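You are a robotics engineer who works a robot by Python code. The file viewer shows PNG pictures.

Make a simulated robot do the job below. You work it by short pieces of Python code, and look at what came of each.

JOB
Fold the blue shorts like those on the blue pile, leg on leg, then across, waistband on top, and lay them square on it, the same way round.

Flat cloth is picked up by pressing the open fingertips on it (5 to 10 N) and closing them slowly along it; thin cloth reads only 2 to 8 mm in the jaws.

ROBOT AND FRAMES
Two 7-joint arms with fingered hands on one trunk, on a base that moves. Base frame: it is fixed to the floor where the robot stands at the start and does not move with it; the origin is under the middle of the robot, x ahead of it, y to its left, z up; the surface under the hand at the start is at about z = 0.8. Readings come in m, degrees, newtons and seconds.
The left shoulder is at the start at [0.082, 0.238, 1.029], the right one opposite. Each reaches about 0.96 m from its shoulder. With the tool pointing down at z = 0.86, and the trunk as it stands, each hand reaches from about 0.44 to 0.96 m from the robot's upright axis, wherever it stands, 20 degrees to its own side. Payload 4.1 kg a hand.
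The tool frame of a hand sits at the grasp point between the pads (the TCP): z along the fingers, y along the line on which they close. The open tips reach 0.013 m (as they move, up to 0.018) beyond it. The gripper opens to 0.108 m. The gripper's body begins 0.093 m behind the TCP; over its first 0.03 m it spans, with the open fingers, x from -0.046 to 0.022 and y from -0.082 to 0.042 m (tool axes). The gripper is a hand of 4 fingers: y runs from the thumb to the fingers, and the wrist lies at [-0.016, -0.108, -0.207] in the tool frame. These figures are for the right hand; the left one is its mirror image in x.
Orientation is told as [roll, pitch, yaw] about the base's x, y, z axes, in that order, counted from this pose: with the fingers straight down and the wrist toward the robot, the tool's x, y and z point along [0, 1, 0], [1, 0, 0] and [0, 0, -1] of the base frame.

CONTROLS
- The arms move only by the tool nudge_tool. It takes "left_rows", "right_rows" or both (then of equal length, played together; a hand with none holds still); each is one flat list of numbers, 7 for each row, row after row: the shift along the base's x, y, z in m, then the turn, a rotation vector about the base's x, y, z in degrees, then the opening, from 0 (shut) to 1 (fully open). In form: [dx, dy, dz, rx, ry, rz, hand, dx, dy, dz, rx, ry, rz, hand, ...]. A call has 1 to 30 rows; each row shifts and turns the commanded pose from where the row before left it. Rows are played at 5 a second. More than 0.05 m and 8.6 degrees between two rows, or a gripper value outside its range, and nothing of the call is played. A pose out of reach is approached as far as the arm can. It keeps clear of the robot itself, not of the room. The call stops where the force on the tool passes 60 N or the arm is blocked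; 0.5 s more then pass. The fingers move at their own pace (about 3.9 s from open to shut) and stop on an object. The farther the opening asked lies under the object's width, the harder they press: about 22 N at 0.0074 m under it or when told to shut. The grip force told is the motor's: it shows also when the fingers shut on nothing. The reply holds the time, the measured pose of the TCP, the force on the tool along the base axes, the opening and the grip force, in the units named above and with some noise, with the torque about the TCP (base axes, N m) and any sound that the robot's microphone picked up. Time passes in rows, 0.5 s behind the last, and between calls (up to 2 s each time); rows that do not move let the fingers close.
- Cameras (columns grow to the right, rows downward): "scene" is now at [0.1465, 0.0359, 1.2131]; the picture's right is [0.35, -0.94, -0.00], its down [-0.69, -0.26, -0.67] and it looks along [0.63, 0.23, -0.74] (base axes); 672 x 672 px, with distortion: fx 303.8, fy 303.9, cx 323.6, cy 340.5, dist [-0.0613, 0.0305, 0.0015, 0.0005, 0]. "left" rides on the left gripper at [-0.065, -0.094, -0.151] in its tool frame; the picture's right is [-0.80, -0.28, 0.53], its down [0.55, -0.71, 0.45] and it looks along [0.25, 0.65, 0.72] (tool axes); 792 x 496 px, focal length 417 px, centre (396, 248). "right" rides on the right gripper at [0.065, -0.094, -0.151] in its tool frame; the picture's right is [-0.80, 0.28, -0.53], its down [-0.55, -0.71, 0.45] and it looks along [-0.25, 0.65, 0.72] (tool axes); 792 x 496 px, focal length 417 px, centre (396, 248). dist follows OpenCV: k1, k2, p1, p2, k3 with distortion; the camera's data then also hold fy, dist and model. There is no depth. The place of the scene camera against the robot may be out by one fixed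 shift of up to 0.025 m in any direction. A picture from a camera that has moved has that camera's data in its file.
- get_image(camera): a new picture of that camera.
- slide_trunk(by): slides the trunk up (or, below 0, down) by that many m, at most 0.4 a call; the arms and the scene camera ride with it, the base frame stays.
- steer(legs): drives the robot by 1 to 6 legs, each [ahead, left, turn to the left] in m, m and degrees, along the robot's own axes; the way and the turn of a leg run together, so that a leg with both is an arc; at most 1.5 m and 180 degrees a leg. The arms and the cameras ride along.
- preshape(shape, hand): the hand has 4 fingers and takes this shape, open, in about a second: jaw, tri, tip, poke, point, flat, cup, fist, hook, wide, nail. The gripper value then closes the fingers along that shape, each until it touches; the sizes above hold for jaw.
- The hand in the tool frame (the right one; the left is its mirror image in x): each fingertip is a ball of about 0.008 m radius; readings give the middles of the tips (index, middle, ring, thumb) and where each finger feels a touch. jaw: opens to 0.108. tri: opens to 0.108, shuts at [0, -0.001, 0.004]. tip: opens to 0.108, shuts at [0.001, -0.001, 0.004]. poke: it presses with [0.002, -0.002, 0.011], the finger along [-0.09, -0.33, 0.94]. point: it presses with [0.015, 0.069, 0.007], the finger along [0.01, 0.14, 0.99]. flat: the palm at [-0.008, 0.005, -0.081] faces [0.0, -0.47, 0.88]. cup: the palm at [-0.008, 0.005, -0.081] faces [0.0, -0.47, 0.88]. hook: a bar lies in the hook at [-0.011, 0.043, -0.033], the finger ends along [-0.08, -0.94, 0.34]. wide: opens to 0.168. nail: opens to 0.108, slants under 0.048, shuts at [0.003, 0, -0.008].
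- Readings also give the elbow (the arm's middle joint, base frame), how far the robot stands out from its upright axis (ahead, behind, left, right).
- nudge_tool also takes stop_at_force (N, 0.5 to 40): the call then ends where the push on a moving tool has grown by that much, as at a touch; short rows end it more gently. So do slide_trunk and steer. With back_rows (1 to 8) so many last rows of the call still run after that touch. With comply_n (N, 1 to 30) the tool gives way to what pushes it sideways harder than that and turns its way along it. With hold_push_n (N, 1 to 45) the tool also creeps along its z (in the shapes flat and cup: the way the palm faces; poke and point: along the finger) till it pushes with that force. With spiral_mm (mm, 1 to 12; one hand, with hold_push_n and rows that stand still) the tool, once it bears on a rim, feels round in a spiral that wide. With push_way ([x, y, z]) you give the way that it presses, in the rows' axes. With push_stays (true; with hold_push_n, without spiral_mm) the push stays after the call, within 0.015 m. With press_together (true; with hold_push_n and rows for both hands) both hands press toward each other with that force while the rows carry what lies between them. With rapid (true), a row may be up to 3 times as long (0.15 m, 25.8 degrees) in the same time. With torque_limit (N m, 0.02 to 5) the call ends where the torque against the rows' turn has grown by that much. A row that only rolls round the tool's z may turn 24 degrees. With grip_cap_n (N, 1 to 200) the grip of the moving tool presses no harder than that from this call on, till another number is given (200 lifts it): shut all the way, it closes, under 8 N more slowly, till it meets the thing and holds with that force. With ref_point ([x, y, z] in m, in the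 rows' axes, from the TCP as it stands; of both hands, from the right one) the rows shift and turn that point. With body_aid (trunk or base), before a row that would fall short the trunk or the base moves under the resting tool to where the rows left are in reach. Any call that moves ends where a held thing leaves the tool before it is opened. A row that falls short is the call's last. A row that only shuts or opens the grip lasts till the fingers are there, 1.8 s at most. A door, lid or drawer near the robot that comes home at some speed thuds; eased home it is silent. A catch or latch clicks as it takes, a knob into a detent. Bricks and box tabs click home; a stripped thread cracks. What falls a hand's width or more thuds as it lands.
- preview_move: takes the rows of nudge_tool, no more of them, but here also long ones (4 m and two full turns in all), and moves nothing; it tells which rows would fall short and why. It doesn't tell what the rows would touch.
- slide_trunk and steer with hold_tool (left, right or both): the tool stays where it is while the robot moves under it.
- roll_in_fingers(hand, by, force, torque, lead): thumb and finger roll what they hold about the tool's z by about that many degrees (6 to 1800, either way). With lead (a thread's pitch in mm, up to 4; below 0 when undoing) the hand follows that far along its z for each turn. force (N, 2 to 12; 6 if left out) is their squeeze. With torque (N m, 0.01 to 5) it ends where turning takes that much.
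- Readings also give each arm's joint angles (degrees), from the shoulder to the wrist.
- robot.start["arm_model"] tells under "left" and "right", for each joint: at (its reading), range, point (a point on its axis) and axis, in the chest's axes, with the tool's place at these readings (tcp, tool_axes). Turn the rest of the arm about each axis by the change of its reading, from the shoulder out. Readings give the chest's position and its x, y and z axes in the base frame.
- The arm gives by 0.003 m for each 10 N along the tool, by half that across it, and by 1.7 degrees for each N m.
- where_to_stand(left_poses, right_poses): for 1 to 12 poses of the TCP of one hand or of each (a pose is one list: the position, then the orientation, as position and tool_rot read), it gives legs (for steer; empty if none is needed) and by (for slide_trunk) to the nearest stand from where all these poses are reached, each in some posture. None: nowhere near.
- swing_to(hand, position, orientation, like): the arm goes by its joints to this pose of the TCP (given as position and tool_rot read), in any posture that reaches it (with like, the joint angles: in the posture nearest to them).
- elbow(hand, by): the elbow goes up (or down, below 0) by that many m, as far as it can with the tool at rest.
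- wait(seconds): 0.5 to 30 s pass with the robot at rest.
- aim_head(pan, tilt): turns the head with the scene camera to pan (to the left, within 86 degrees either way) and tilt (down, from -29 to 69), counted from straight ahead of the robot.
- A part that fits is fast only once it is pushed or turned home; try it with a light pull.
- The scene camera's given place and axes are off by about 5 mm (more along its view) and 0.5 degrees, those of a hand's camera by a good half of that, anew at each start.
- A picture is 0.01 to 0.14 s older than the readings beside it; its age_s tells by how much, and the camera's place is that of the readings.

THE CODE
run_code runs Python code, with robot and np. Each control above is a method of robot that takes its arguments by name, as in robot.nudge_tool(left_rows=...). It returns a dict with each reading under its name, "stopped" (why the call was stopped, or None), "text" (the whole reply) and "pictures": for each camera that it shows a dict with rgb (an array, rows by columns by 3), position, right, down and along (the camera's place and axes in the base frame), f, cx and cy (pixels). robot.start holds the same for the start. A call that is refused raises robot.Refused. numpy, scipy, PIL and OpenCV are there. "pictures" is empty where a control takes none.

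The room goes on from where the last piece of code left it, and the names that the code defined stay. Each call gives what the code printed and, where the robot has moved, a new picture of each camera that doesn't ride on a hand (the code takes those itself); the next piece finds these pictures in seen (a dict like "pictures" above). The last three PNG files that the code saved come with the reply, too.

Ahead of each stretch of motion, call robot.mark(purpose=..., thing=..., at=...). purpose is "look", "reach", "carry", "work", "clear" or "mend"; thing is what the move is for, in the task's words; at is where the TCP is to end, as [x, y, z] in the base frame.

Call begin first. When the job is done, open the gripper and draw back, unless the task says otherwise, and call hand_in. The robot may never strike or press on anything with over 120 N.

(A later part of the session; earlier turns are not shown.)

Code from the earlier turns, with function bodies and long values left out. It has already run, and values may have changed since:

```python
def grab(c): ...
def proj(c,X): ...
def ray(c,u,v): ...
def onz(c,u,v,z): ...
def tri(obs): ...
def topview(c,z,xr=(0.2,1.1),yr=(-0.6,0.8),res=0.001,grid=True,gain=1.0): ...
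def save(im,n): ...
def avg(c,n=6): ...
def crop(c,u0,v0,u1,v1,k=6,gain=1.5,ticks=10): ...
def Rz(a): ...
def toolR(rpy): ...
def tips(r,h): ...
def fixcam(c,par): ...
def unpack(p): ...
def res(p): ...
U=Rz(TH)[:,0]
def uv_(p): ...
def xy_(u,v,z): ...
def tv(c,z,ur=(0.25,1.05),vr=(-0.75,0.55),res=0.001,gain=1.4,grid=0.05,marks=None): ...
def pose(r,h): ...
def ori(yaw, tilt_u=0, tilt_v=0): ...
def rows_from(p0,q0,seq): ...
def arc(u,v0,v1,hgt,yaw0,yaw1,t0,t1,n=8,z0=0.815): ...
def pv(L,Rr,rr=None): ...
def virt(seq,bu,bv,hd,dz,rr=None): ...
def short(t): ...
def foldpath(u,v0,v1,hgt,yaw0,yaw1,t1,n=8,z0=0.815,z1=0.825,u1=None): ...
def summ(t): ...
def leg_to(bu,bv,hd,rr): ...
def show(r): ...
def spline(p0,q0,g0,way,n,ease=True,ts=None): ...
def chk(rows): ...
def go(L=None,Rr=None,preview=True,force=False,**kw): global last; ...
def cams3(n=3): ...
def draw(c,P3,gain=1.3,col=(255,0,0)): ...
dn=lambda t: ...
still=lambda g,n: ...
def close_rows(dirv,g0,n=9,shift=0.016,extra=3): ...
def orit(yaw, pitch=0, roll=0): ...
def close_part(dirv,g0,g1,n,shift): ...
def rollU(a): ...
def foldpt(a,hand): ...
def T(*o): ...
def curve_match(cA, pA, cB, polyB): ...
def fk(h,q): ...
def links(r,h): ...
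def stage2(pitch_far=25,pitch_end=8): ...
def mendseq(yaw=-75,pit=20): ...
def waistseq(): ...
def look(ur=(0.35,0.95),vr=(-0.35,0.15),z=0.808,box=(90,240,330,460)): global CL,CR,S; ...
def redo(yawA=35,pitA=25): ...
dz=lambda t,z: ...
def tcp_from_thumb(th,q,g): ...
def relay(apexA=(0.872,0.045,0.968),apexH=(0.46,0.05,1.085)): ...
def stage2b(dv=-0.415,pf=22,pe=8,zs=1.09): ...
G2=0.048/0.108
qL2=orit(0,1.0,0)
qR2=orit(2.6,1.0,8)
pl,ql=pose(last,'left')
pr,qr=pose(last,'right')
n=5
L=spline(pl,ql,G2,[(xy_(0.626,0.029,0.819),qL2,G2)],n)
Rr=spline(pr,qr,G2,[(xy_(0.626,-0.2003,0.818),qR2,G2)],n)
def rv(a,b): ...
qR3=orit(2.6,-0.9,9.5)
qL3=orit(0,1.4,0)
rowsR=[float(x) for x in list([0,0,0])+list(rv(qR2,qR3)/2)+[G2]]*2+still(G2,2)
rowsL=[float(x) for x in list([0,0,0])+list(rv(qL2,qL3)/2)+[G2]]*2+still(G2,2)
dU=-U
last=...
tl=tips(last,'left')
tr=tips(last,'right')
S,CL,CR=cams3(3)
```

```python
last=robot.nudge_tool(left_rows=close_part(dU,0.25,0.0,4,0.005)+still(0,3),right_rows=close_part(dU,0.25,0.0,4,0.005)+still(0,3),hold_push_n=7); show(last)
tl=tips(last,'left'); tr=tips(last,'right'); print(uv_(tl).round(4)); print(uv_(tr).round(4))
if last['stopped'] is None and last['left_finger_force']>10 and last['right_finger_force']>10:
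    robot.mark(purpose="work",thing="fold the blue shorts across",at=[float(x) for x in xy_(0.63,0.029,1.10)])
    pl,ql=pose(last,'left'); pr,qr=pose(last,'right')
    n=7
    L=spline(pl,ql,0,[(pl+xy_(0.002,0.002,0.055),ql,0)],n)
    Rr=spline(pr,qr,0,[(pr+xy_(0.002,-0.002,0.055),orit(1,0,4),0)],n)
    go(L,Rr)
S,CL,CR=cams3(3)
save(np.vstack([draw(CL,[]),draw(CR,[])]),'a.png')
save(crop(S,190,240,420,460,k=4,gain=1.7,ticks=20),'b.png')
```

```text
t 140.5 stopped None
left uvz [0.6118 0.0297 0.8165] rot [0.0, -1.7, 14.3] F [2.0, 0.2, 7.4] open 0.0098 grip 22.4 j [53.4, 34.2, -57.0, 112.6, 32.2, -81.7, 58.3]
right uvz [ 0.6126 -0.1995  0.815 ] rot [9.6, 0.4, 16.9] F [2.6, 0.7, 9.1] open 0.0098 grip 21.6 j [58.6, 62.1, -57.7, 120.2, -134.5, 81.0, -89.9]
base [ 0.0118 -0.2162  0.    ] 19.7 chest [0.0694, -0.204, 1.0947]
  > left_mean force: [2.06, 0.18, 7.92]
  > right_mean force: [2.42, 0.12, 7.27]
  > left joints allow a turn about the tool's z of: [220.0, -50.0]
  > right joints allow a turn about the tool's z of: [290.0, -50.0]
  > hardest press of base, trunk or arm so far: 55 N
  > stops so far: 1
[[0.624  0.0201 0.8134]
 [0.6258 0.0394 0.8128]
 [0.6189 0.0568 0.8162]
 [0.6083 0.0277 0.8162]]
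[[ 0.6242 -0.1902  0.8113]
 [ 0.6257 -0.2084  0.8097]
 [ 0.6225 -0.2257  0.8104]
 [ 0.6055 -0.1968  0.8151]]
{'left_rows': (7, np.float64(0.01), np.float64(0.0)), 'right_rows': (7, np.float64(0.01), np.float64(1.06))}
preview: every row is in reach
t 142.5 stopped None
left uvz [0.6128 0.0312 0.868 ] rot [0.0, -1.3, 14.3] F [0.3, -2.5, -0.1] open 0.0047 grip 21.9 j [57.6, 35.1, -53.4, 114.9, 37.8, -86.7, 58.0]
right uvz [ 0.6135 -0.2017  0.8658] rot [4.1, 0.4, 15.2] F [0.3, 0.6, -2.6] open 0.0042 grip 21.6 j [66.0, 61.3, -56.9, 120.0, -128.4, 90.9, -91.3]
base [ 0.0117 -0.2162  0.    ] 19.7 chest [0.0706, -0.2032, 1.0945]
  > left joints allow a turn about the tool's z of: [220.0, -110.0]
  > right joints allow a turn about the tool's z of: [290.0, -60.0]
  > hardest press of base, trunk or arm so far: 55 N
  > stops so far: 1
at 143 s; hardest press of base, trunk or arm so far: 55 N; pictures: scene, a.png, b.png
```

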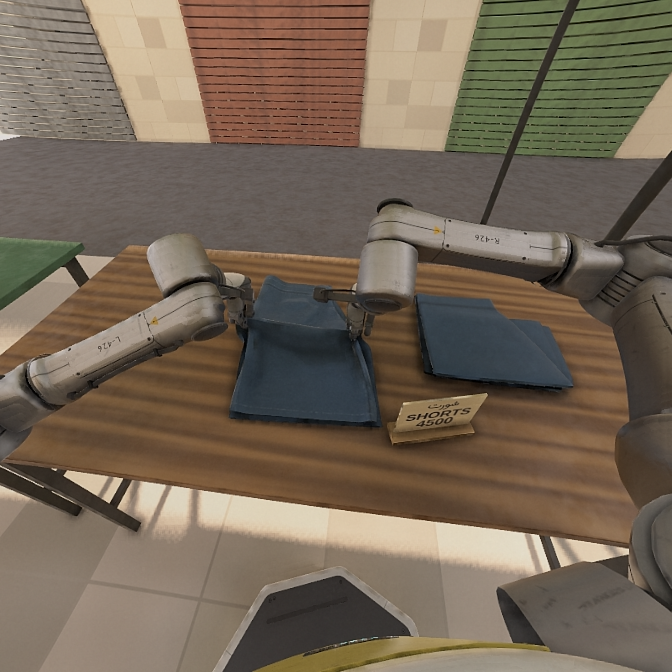

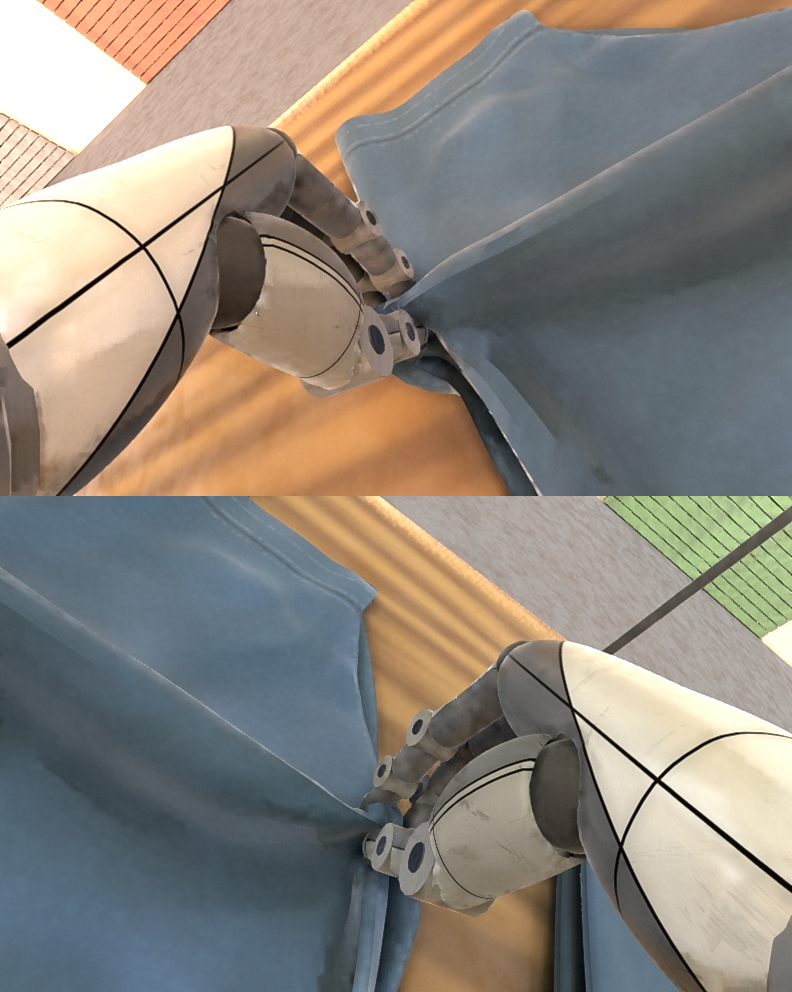

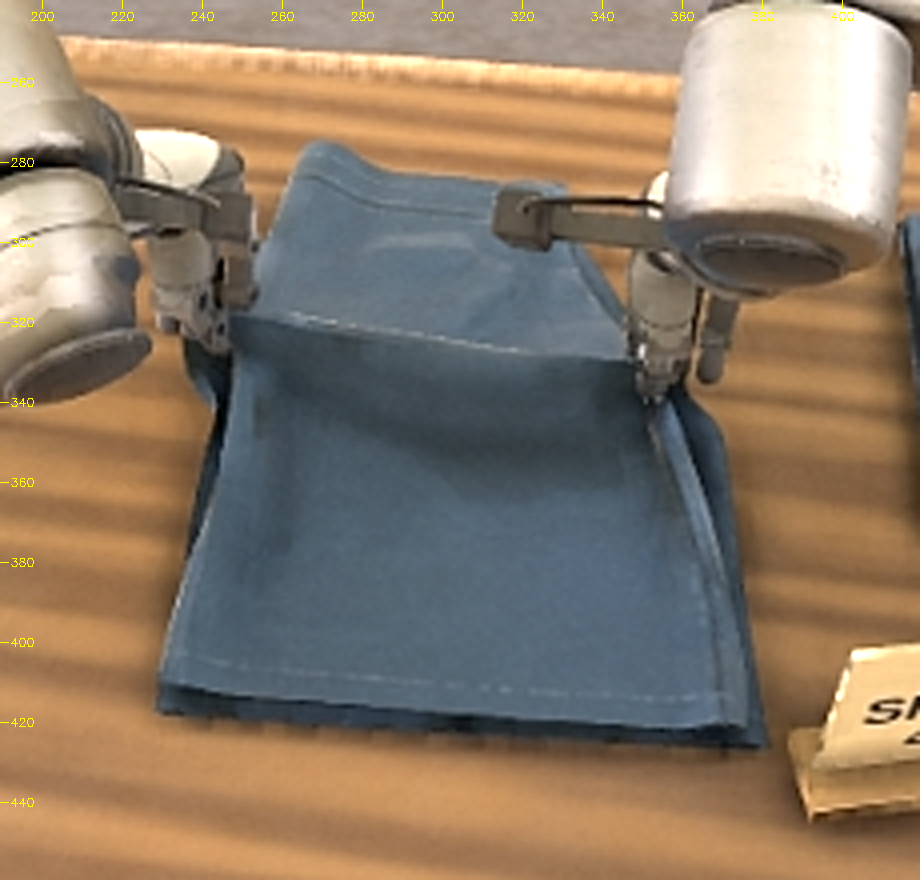

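```python
S,CL,CR=cams3(6)
save(crop(CR,280,80,500,496,k=3,gain=1.7,ticks=20),'a.png')
save(crop(CL,320,230,580,496,k=4,gain=1.7,ticks=20),'b.png')
save(crop(S,325,295,395,385,k=11,gain=2.2,ticks=10),'c.png')
```

```text
at 143 s; hardest press of base, trunk or arm so far: 55 N; pictures: a.png, b.png, c.png
```

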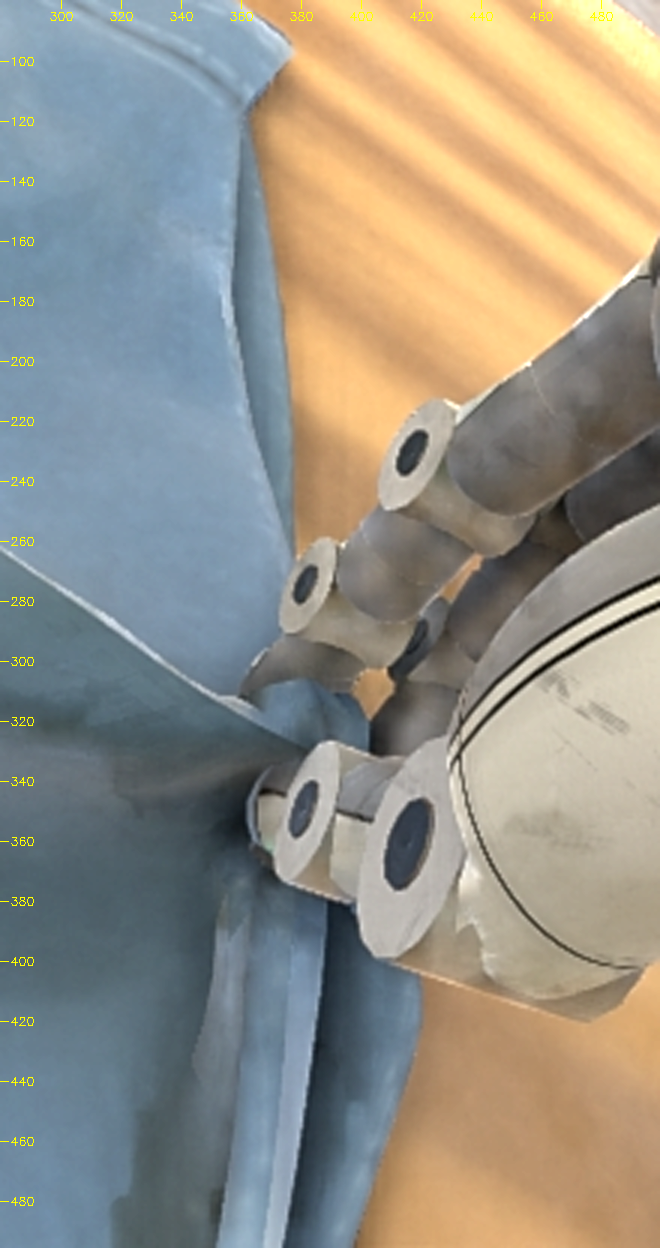

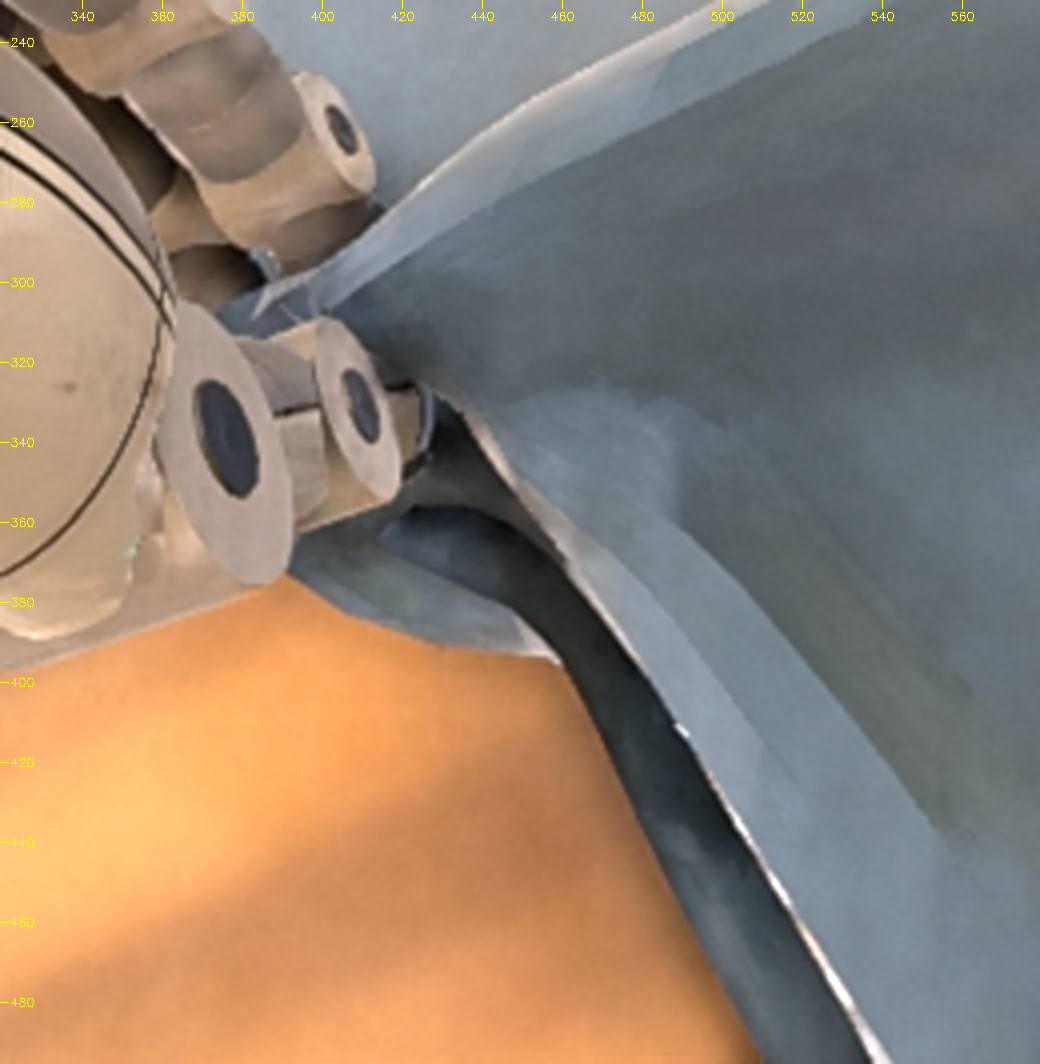

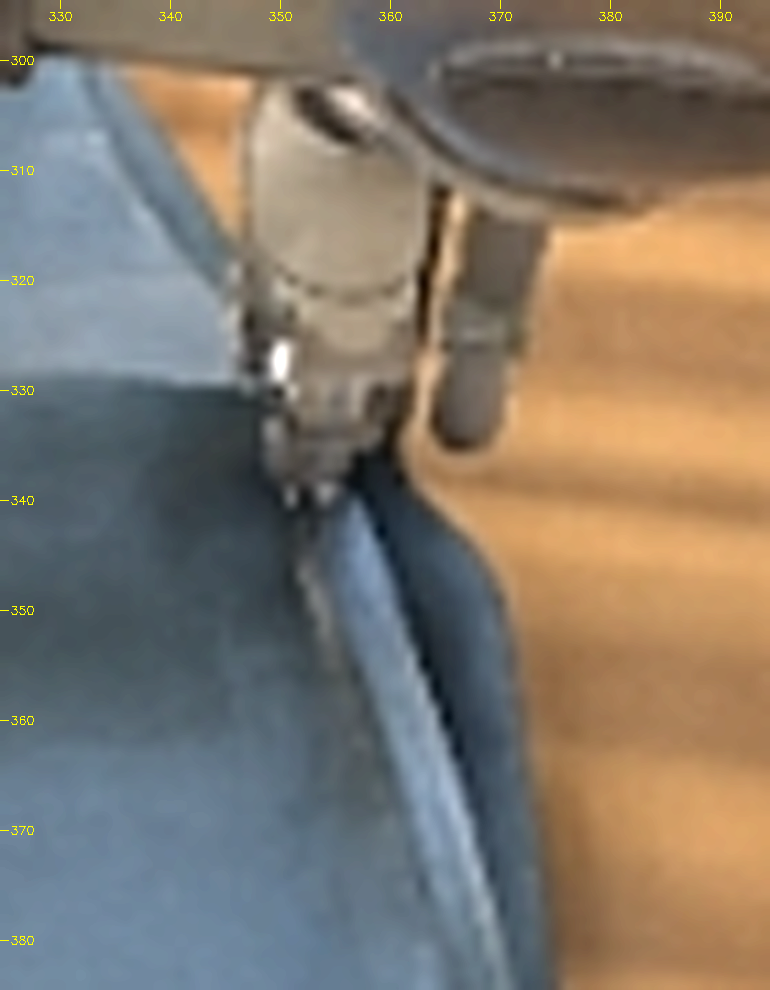

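```python
pl,ql=pose(last,'left'); pr,qr=pose(last,'right')
n=16
L=spline(pl,ql,0,[(xy_(0.625,0.033,0.97),orit(0,1),0),(xy_(0.645,0.033,1.115),orit(0,3),0)],n)
Rr=spline(pr,qr,0,[(xy_(0.625,-0.202,0.969),orit(0,1,1),0),(xy_(0.645,-0.202,1.114),orit(0,3,0),0)],n)
go(L,Rr)
print(links(last,'left').round(3)[3],links(last,'right').round(3)[3])
S,CL,CR=cams3(3)
save(np.vstack([draw(CL,[]),draw(CR,[])]),'a.png')
save(crop(S,170,160,430,420,k=4,gain=1.7,ticks=20),'b.png')
```

```text
{'left_rows': (16, np.float64(0.0198), np.float64(0.27)), 'right_rows': (16, np.float64(0.0199), np.float64(0.63))}
preview: every row is in reach
t 146.3 stopped None
left uvz [0.6447 0.0336 1.1143] rot [0.1, -3.1, 14.2] F [-0.1, -2.1, -1.1] open 0.0047 grip 21.7 j [82.0, 35.2, -40.3, 104.1, 59.1, -99.2, 52.9]
right uvz [ 0.6451 -0.2014  1.113 ] rot [0.0, -2.8, 14.3] F [1.8, 1.5, -2.7] open 0.0038 grip 21.7 j [95.0, 65.0, -56.1, 104.3, -107.9, 102.1, -106.1]
base [ 0.0117 -0.2162  0.    ] 19.7 chest [0.071, -0.2031, 1.0936]
  > left joints allow a turn about the tool's z of: [120.0, -60.0]
  > right joints allow a turn about the tool's z of: [300.0, -50.0]
  > hardest press of base, trunk or arm so far: 55 N
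  > stops so far: 1
[0.339 0.254 1.115] [ 0.519 -0.542  1.234]
at 149 s; hardest press of base, trunk or arm so far: 55 N; pictures: scene, a.png, b.png
```

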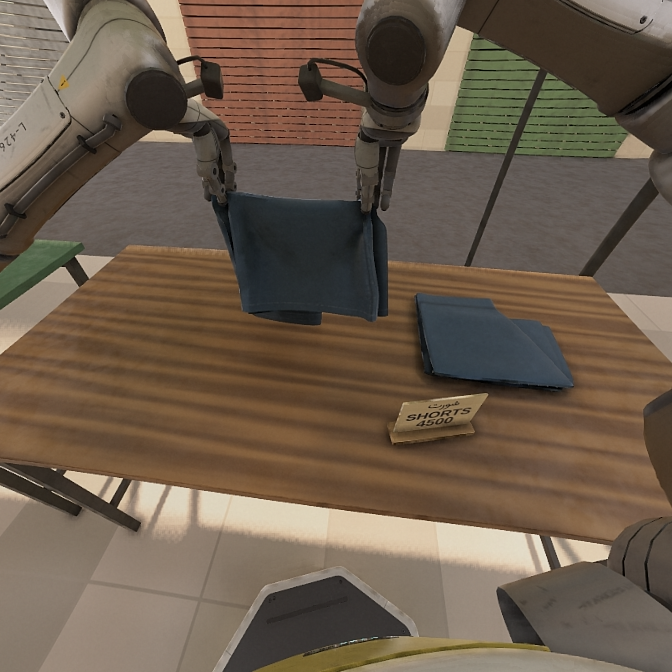

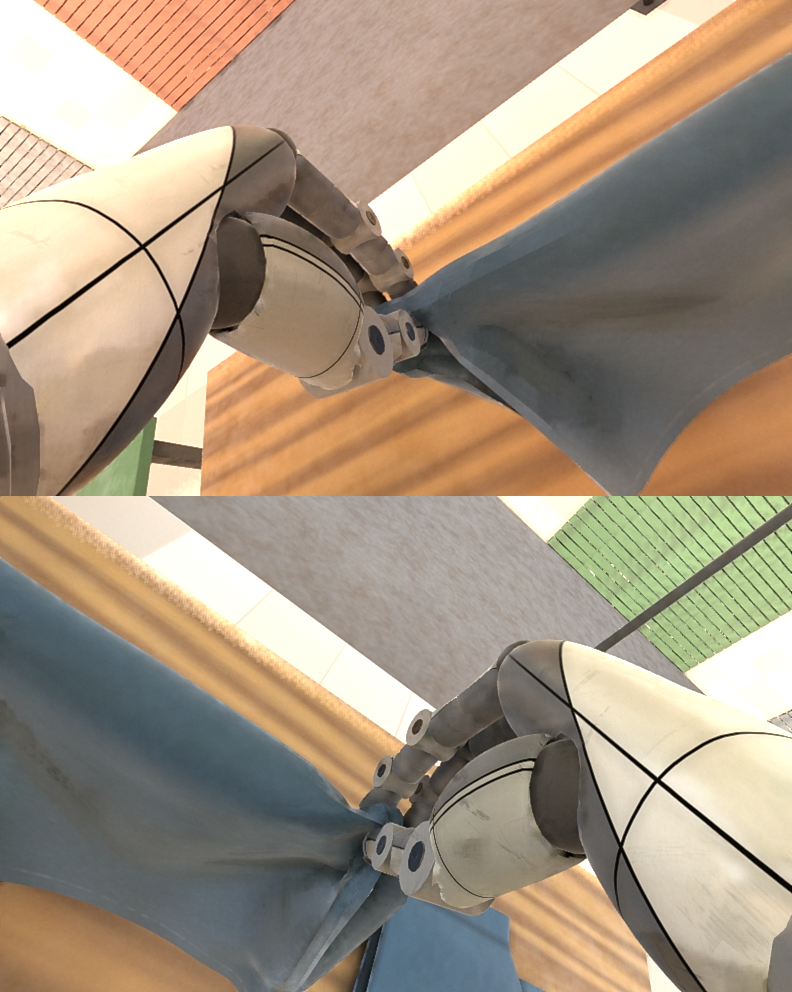

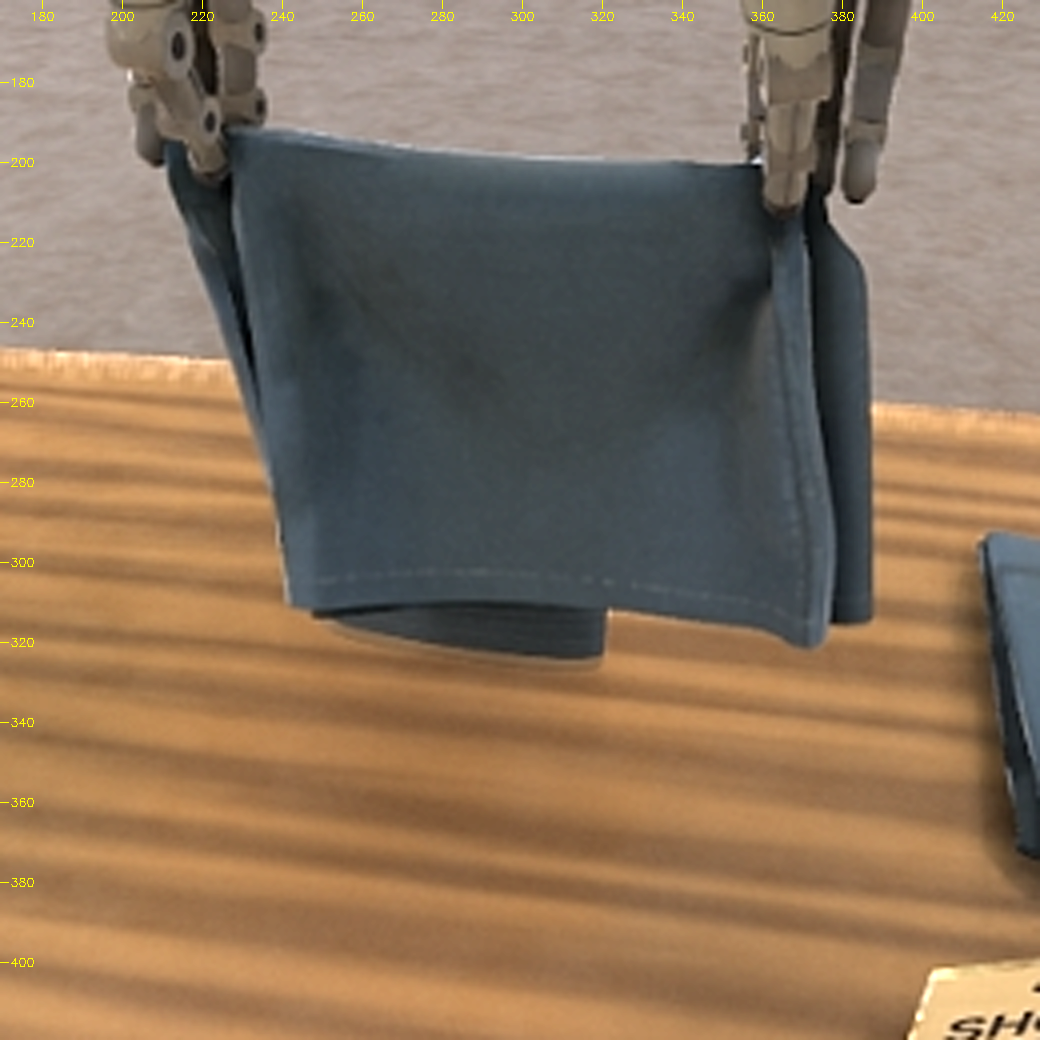

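```python
def onu(c,px,py,u):
    d=ray(c,px,py); t=(u-c['position']@U)/(d@U); return uv_(c['position']+t*d)
for nm,p in [('waist outer',(320,323.5)),('waist fold',(248,313)),('hem in',(242,310)),('hem out top',(375,320)),('hem out low',(387.5,314))]:
    print(nm,[onu(S,*p,u).round(3) for u in (0.62,0.65,0.68)])
def lay(dv=-0.415):
    L=[];Rr=[]
    for u,z,pit in [(0.85,1.10,18),(0.83,1.07,20),(0.72,0.96,20),(0.64,0.885,14),(0.595,0.845,8),(0.57,0.95,0)]:
        L.append((xy_(u,0.033+dv,z),orit(0,pit),0)); Rr.append((xy_(u,-0.202+dv,z),orit(0,pit),0))
    return L,Rr
for st_ in [(0.02,-0.47,3,0),(0.02,-0.47,8,0),(0.0,-0.5,8,0)]:
    L,Rr=lay(); print(st_,summ(pv(virt(L,*st_),virt(Rr,*st_))))
```

```text
waist outer [array([ 0.62 , -0.131,  0.877]), array([ 0.65 , -0.127,  0.849]), array([ 0.68 , -0.123,  0.821])]
waist fold [array([0.62 , 0.02 , 0.889]), array([0.65 , 0.034, 0.862]), array([0.68 , 0.048, 0.835])]
hem in [array([0.62 , 0.032, 0.895]), array([0.65 , 0.047, 0.869]), array([0.68 , 0.062, 0.843])]
hem out top [array([ 0.62 , -0.241,  0.899]), array([ 0.65 , -0.244,  0.873]), array([ 0.68 , -0.247,  0.847])]
hem out low [array([ 0.62 , -0.263,  0.917]), array([ 0.65 , -0.267,  0.892]), array([ 0.68 , -0.272,  0.867])]
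(0.02, -0.47, 3, 0) every row is in reach
(0.02, -0.47, 8, 0) every row is in reach
(0.0, -0.5, 8, 0) every row is in reach
at 149 s; hardest press of base, trunk or arm so far: 55 N; pictures: scene
```

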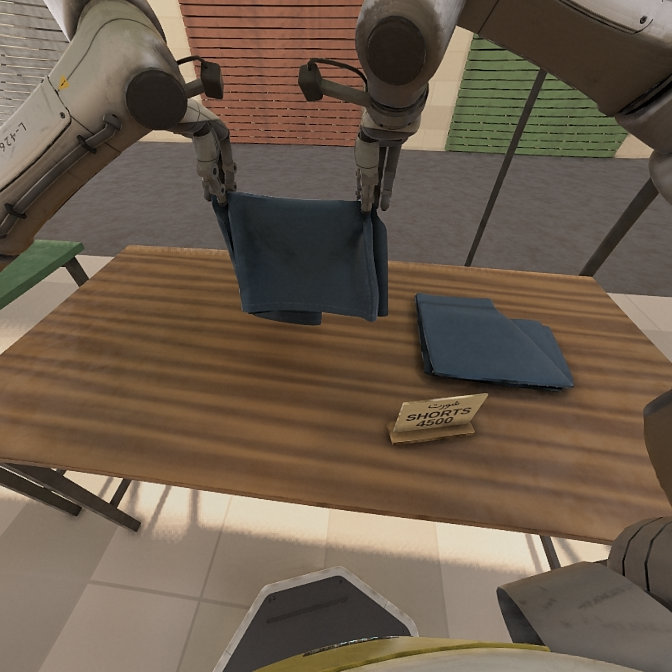

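```python
lg=leg_to(0.02,-0.47,7,last); print(lg)
robot.mark(purpose="carry",thing="folded blue shorts onto the blue pile",at=[float(x) for x in xy_(0.595,-0.382,0.845)])
last=robot.steer(legs=[lg]); show(last)
S,CL,CR=cams3(3)
save(crop(S,170,160,450,440,k=4,gain=1.7,ticks=20),'b.png')
save(tv(S,0.823,ur=(0.35,0.95),vr=(-0.75,-0.2)),'a.png')
```

```text
[-0.05060094754145353, -0.2493964193766416, -12.7]
t 151.2 stopped None
left uvz [ 0.6939 -0.3677  1.1142] rot [0.1, -3.1, 1.8] F [-2.4, -0.9, -1.0] open 0.0047 grip 21.6 j [82.1, 35.1, -40.4, 104.1, 59.1, -99.2, 52.9]
right uvz [ 0.6437 -0.5975  1.1128] rot [0.0, -2.8, 2.0] F [0.3, 0.7, -2.3] open 0.0038 grip 21.7 j [95.0, 65.1, -56.1, 104.4, -107.9, 102.0, -106.2]
base [ 0.0248 -0.4747  0.    ] 6.9 chest [0.1453, -0.4532, 1.0936]
  > hardest press of base, trunk or arm so far: 55 N
  > stops so far: 1
at 154 s; hardest press of base, trunk or arm so far: 55 N; pictures: scene, b.png, a.png
```

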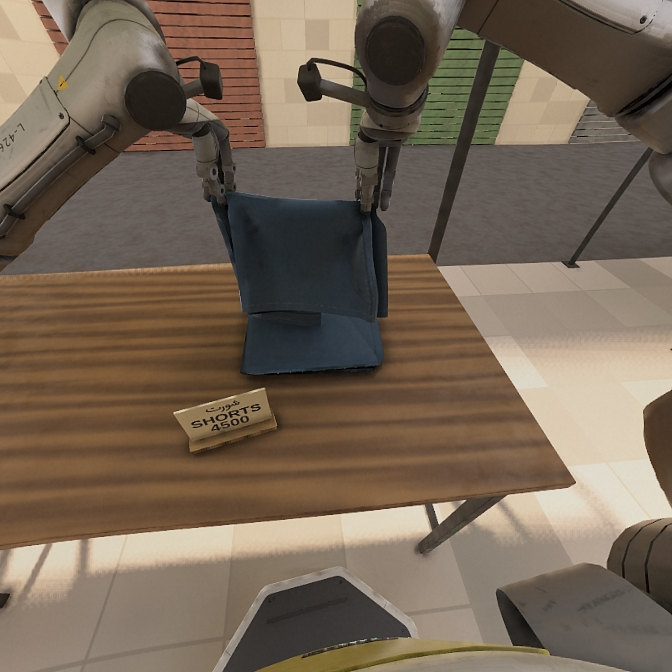

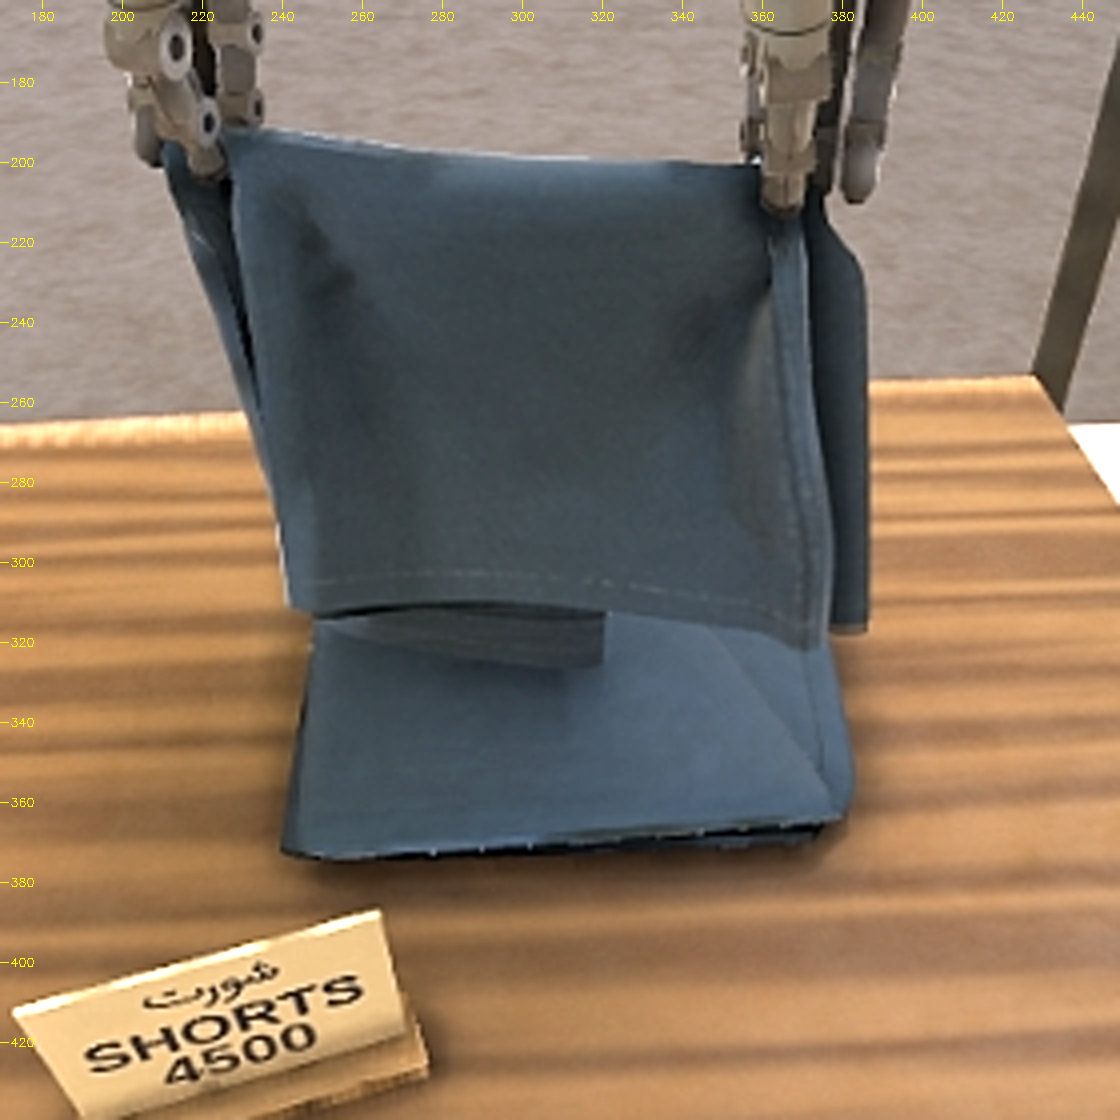

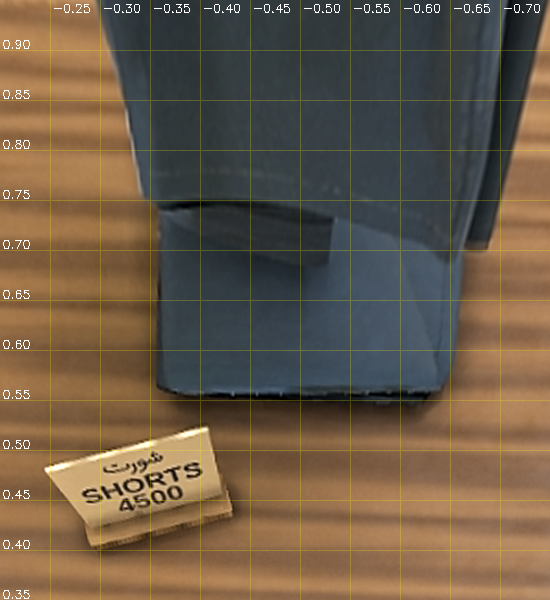

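```python
pl,ql=pose(last,'left'); pr,qr=pose(last,'right')
vLp,vRp=-0.380,-0.6155
def both(ws,n,ts=None,ease=True):
    pl,ql=pose(last,'left'); pr,qr=pose(last,'right')
    L=spline(pl,ql,0,[(xy_(u,vLp,z),orit(0,p),0) for u,z,p in ws],n,ts=ts,ease=ease)
    Rr=spline(pr,qr,0,[(xy_(u,vRp,z),orit(0,p),0) for u,z,p in ws],n,ts=ts,ease=ease)
    return L,Rr
L,Rr=both([(0.80,1.118,12),(0.868,1.10,18),(0.862,1.072,19),(0.83,1.036,20),(0.785,1.012,20),(0.75,0.988,20)],30,ts=[0,0.27,0.5,0.62,0.77,0.9,1])
if go(L,Rr) is not None:
    print(links(last,'left').round(3)[3],links(last,'right').round(3)[3])
    S,CL,CR=cams3(3)
    save(crop(S,190,180,450,420,k=4,gain=1.9,ticks=20),'b.png')
    save(np.vstack([draw(CL,[]),draw(CR,[])]),'a.png')
```

```text
{'left_rows': (30, np.float64(0.0162), np.float64(2.12)), 'right_rows': (30, np.float64(0.0188), np.float64(2.12))}
preview: every row is in reach
t 161.7 stopped None
left uvz [ 0.7498 -0.3807  0.9881] rot [0.2, -19.9, 14.2] F [0.1, -1.2, -1.0] open 0.0047 grip 21.8 j [68.2, 30.6, -54.0, 105.8, 23.2, -87.1, 67.6]
right uvz [ 0.7494 -0.616   0.988 ] rot [-0.1, -19.9, 14.3] F [-0.6, -1.8, -1.5] open 0.0038 grip 22.1 j [78.0, 67.3, -60.5, 108.0, -134.3, 73.6, -110.2]
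base [ 0.0248 -0.4746  0.    ] 6.9 chest [0.1454, -0.4539, 1.0944]
  > left joints allow a turn about the tool's z of: [230.0, -100.0]
  > right joints allow a turn about the tool's z of: [310.0, -40.0]
  > hardest press of base, trunk or arm so far: 55 N
  > stops so far: 1
[ 0.429 -0.092  1.009] [ 0.441 -0.94   1.153]
at 162 s; hardest press of base, trunk or arm so far: 55 N; pictures: scene, b.png, a.png
```

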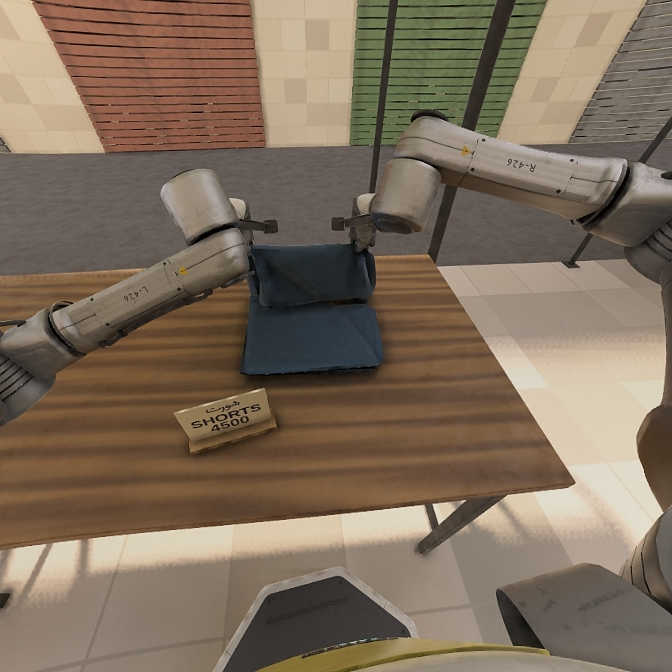

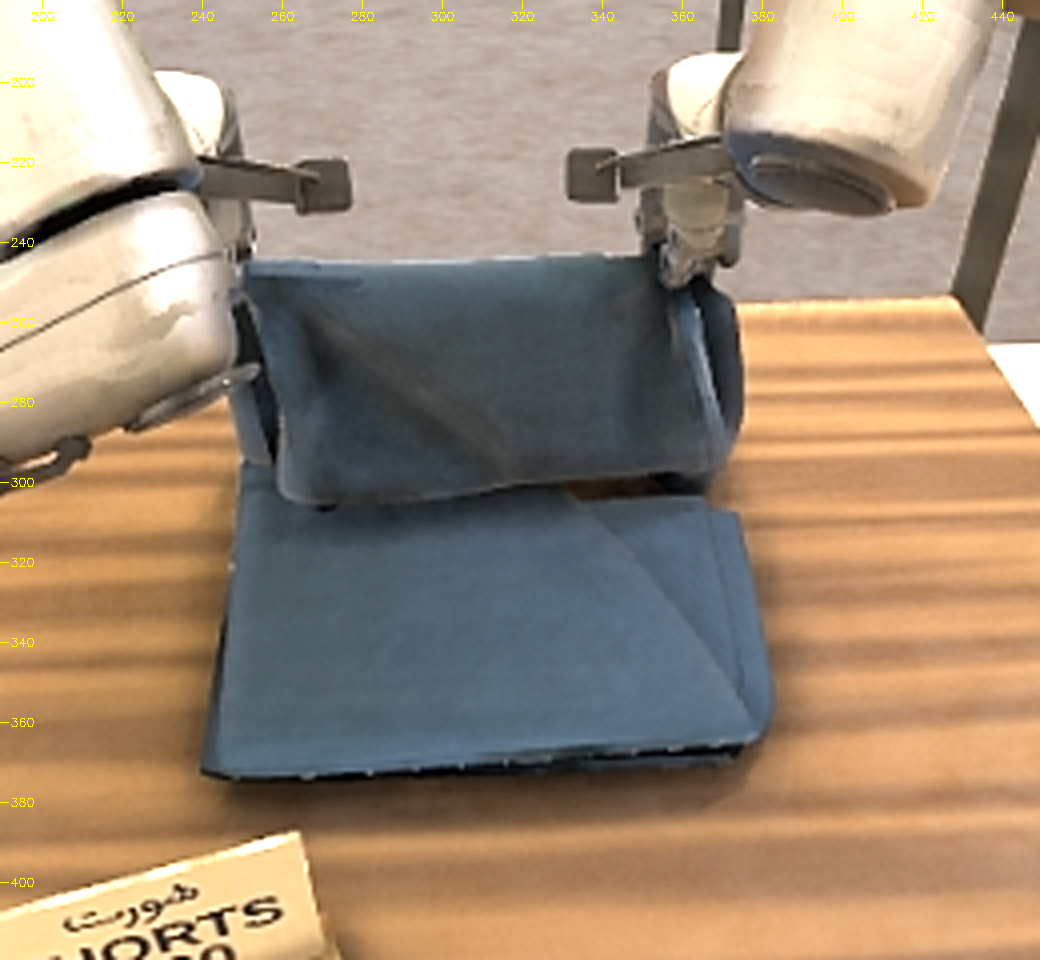

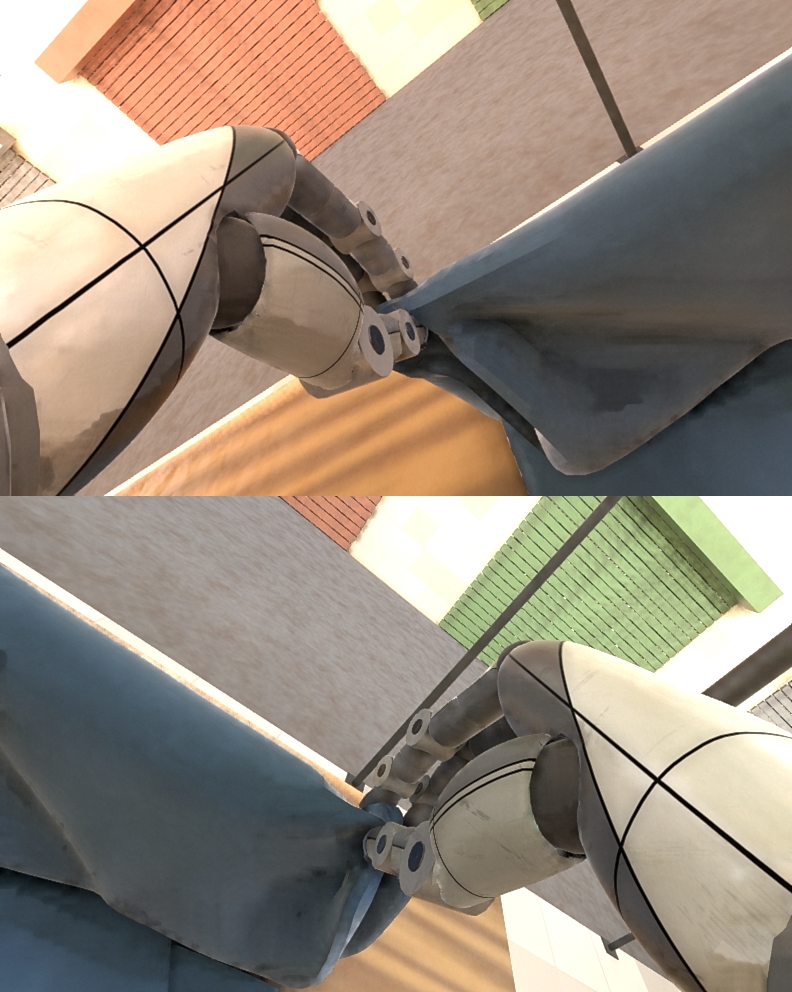

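```python
save(np.hstack([crop(S,240,275,310,325,k=10,gain=2.6,ticks=10)[:480],crop(CL,500,376,700,496,k=4,gain=2.4,ticks=20)[:480]]),'c.png')
L,Rr=both([(0.70,0.942,19),(0.665,0.908,17)],8)
if go(L,Rr) is not None:
    print(links(last,'left').round(3)[3:6],links(last,'right').round(3)[3])
    S,CL,CR=cams3(3)
    save(crop(S,190,200,450,420,k=4,gain=1.9,ticks=20),'b.png')
    save(np.vstack([draw(CL,[]),draw(CR,[])]),'a.png')
```

```text
{'left_rows': (8, np.float64(0.0183), np.float64(0.69)), 'right_rows': (8, np.float64(0.0183), np.float64(0.69))}
preview: every row is in reach
t 163.8 stopped None
left uvz [ 0.6653 -0.3794  0.9082] rot [0.0, -17.3, 14.2] F [-0.6, -0.3, -0.5] open 0.0047 grip 22.2 j [58.0, 32.2, -58.5, 119.9, 16.2, -93.5, 73.6]
right uvz [ 0.6649 -0.6149  0.9089] rot [0.1, -17.1, 14.2] F [1.9, -0.8, -0.5] open 0.0038 grip 21.8 j [71.2, 68.7, -62.6, 123.5, -140.4, 79.6, -98.2]
base [ 0.0248 -0.4746  0.    ] 6.9 chest [0.1448, -0.4539, 1.0938]
  > left joints allow a turn about the tool's z of: [250.0, -30.0]
  > right joints allow a turn about the tool's z of: [300.0, -50.0]
  > hardest press of base, trunk or arm so far: 55 N
  > stops so far: 1
[[ 0.394 -0.067  0.949]
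 [ 0.435 -0.168  0.966]
 [ 0.497 -0.365  1.076]] [ 0.429 -0.956  1.123]
at 164 s; hardest press of base, trunk or arm so far: 55 N; pictures: scene, c.png, b.png, a.png
```

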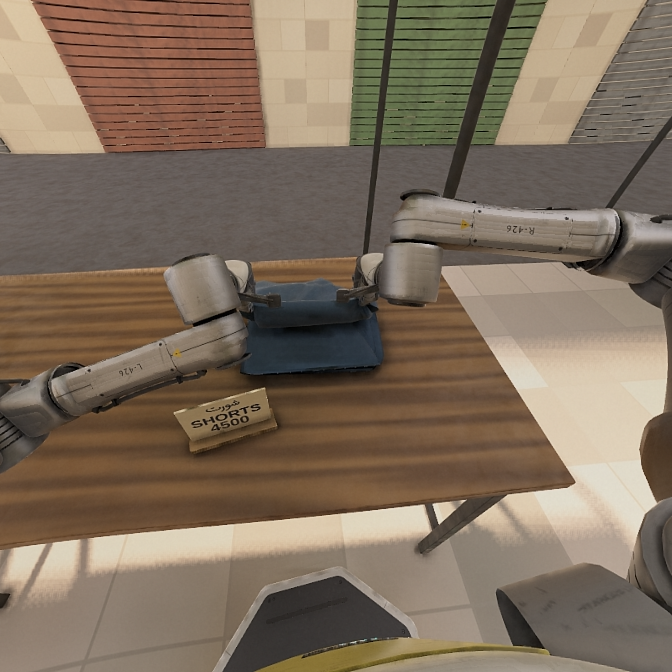

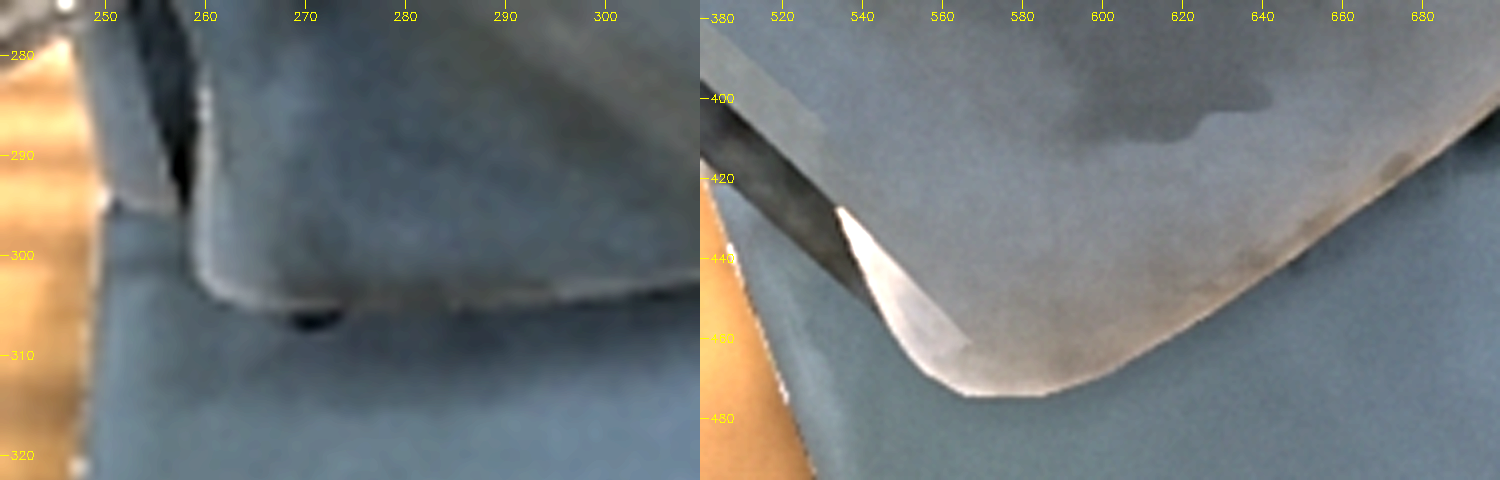

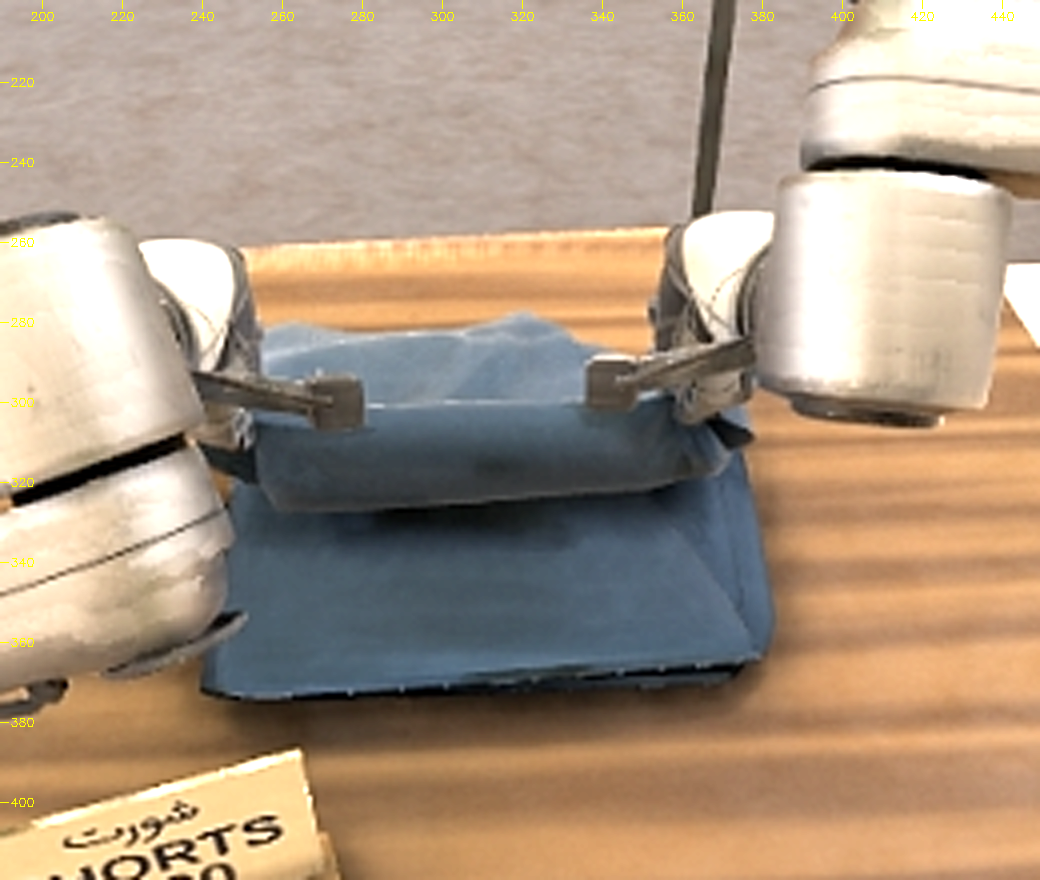

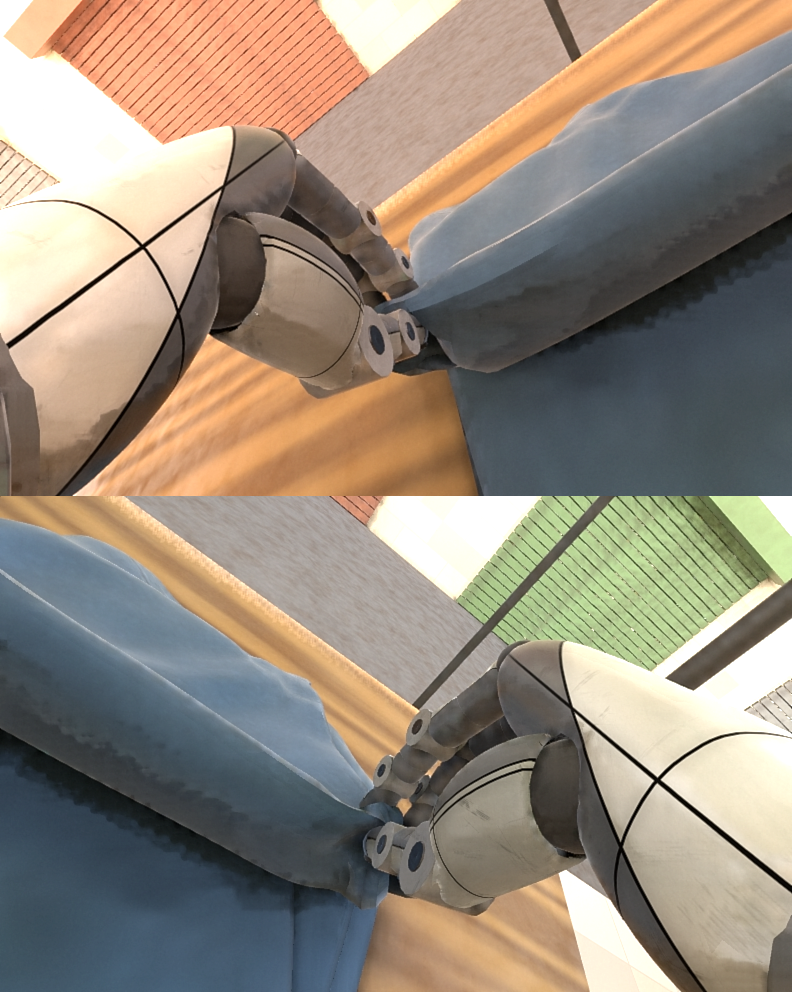

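```python
last=robot.elbow(hand='left',by=0.12); show(last)
print(links(last,'left').round(3)[3:7])
S,CL,CR=cams3(5)
save(crop(S,230,255,400,385,k=7,gain=1.9,ticks=10),'b.png')
save(np.hstack([tv(c,0.835,ur=(0.5,1.0),vr=(-0.72,-0.3)) for c in (S,CL,CR)]),'a.png')
save(np.vstack([crop(CL,380,20,792,300,k=2,gain=1.6,ticks=40),crop(CR,0,10,412,320,k=2,gain=1.6,ticks=40)]),'c.png')
```

```text
t 164.9 stopped None
left uvz [ 0.6649 -0.3801  0.9079] rot [0.0, -17.2, 14.2] F [0.5, -1.3, -0.3] open 0.0047 grip 22.3 j [74.8, 42.5, -79.0, 122.0, 24.4, -84.1, 93.5]
right uvz [ 0.6652 -0.6145  0.909 ] rot [0.1, -17.0, 14.3] F [2.0, -0.8, -0.6] open 0.0038 grip 22.5 j [71.3, 68.7, -62.6, 123.4, -140.2, 79.5, -98.3]
base [ 0.0248 -0.4747  0.    ] 6.9 chest [0.145, -0.4538, 1.0933]
  > hardest press of base, trunk or arm so far: 55 N
  > stops so far: 1
[[ 0.413 -0.036  1.065]
 [ 0.448 -0.138  1.047]
 [ 0.497 -0.365  1.075]
 [ 0.541 -0.365  1.043]]
at 165 s; hardest press of base, trunk or arm so far: 55 N; pictures: scene, b.png, a.png, c.png
```

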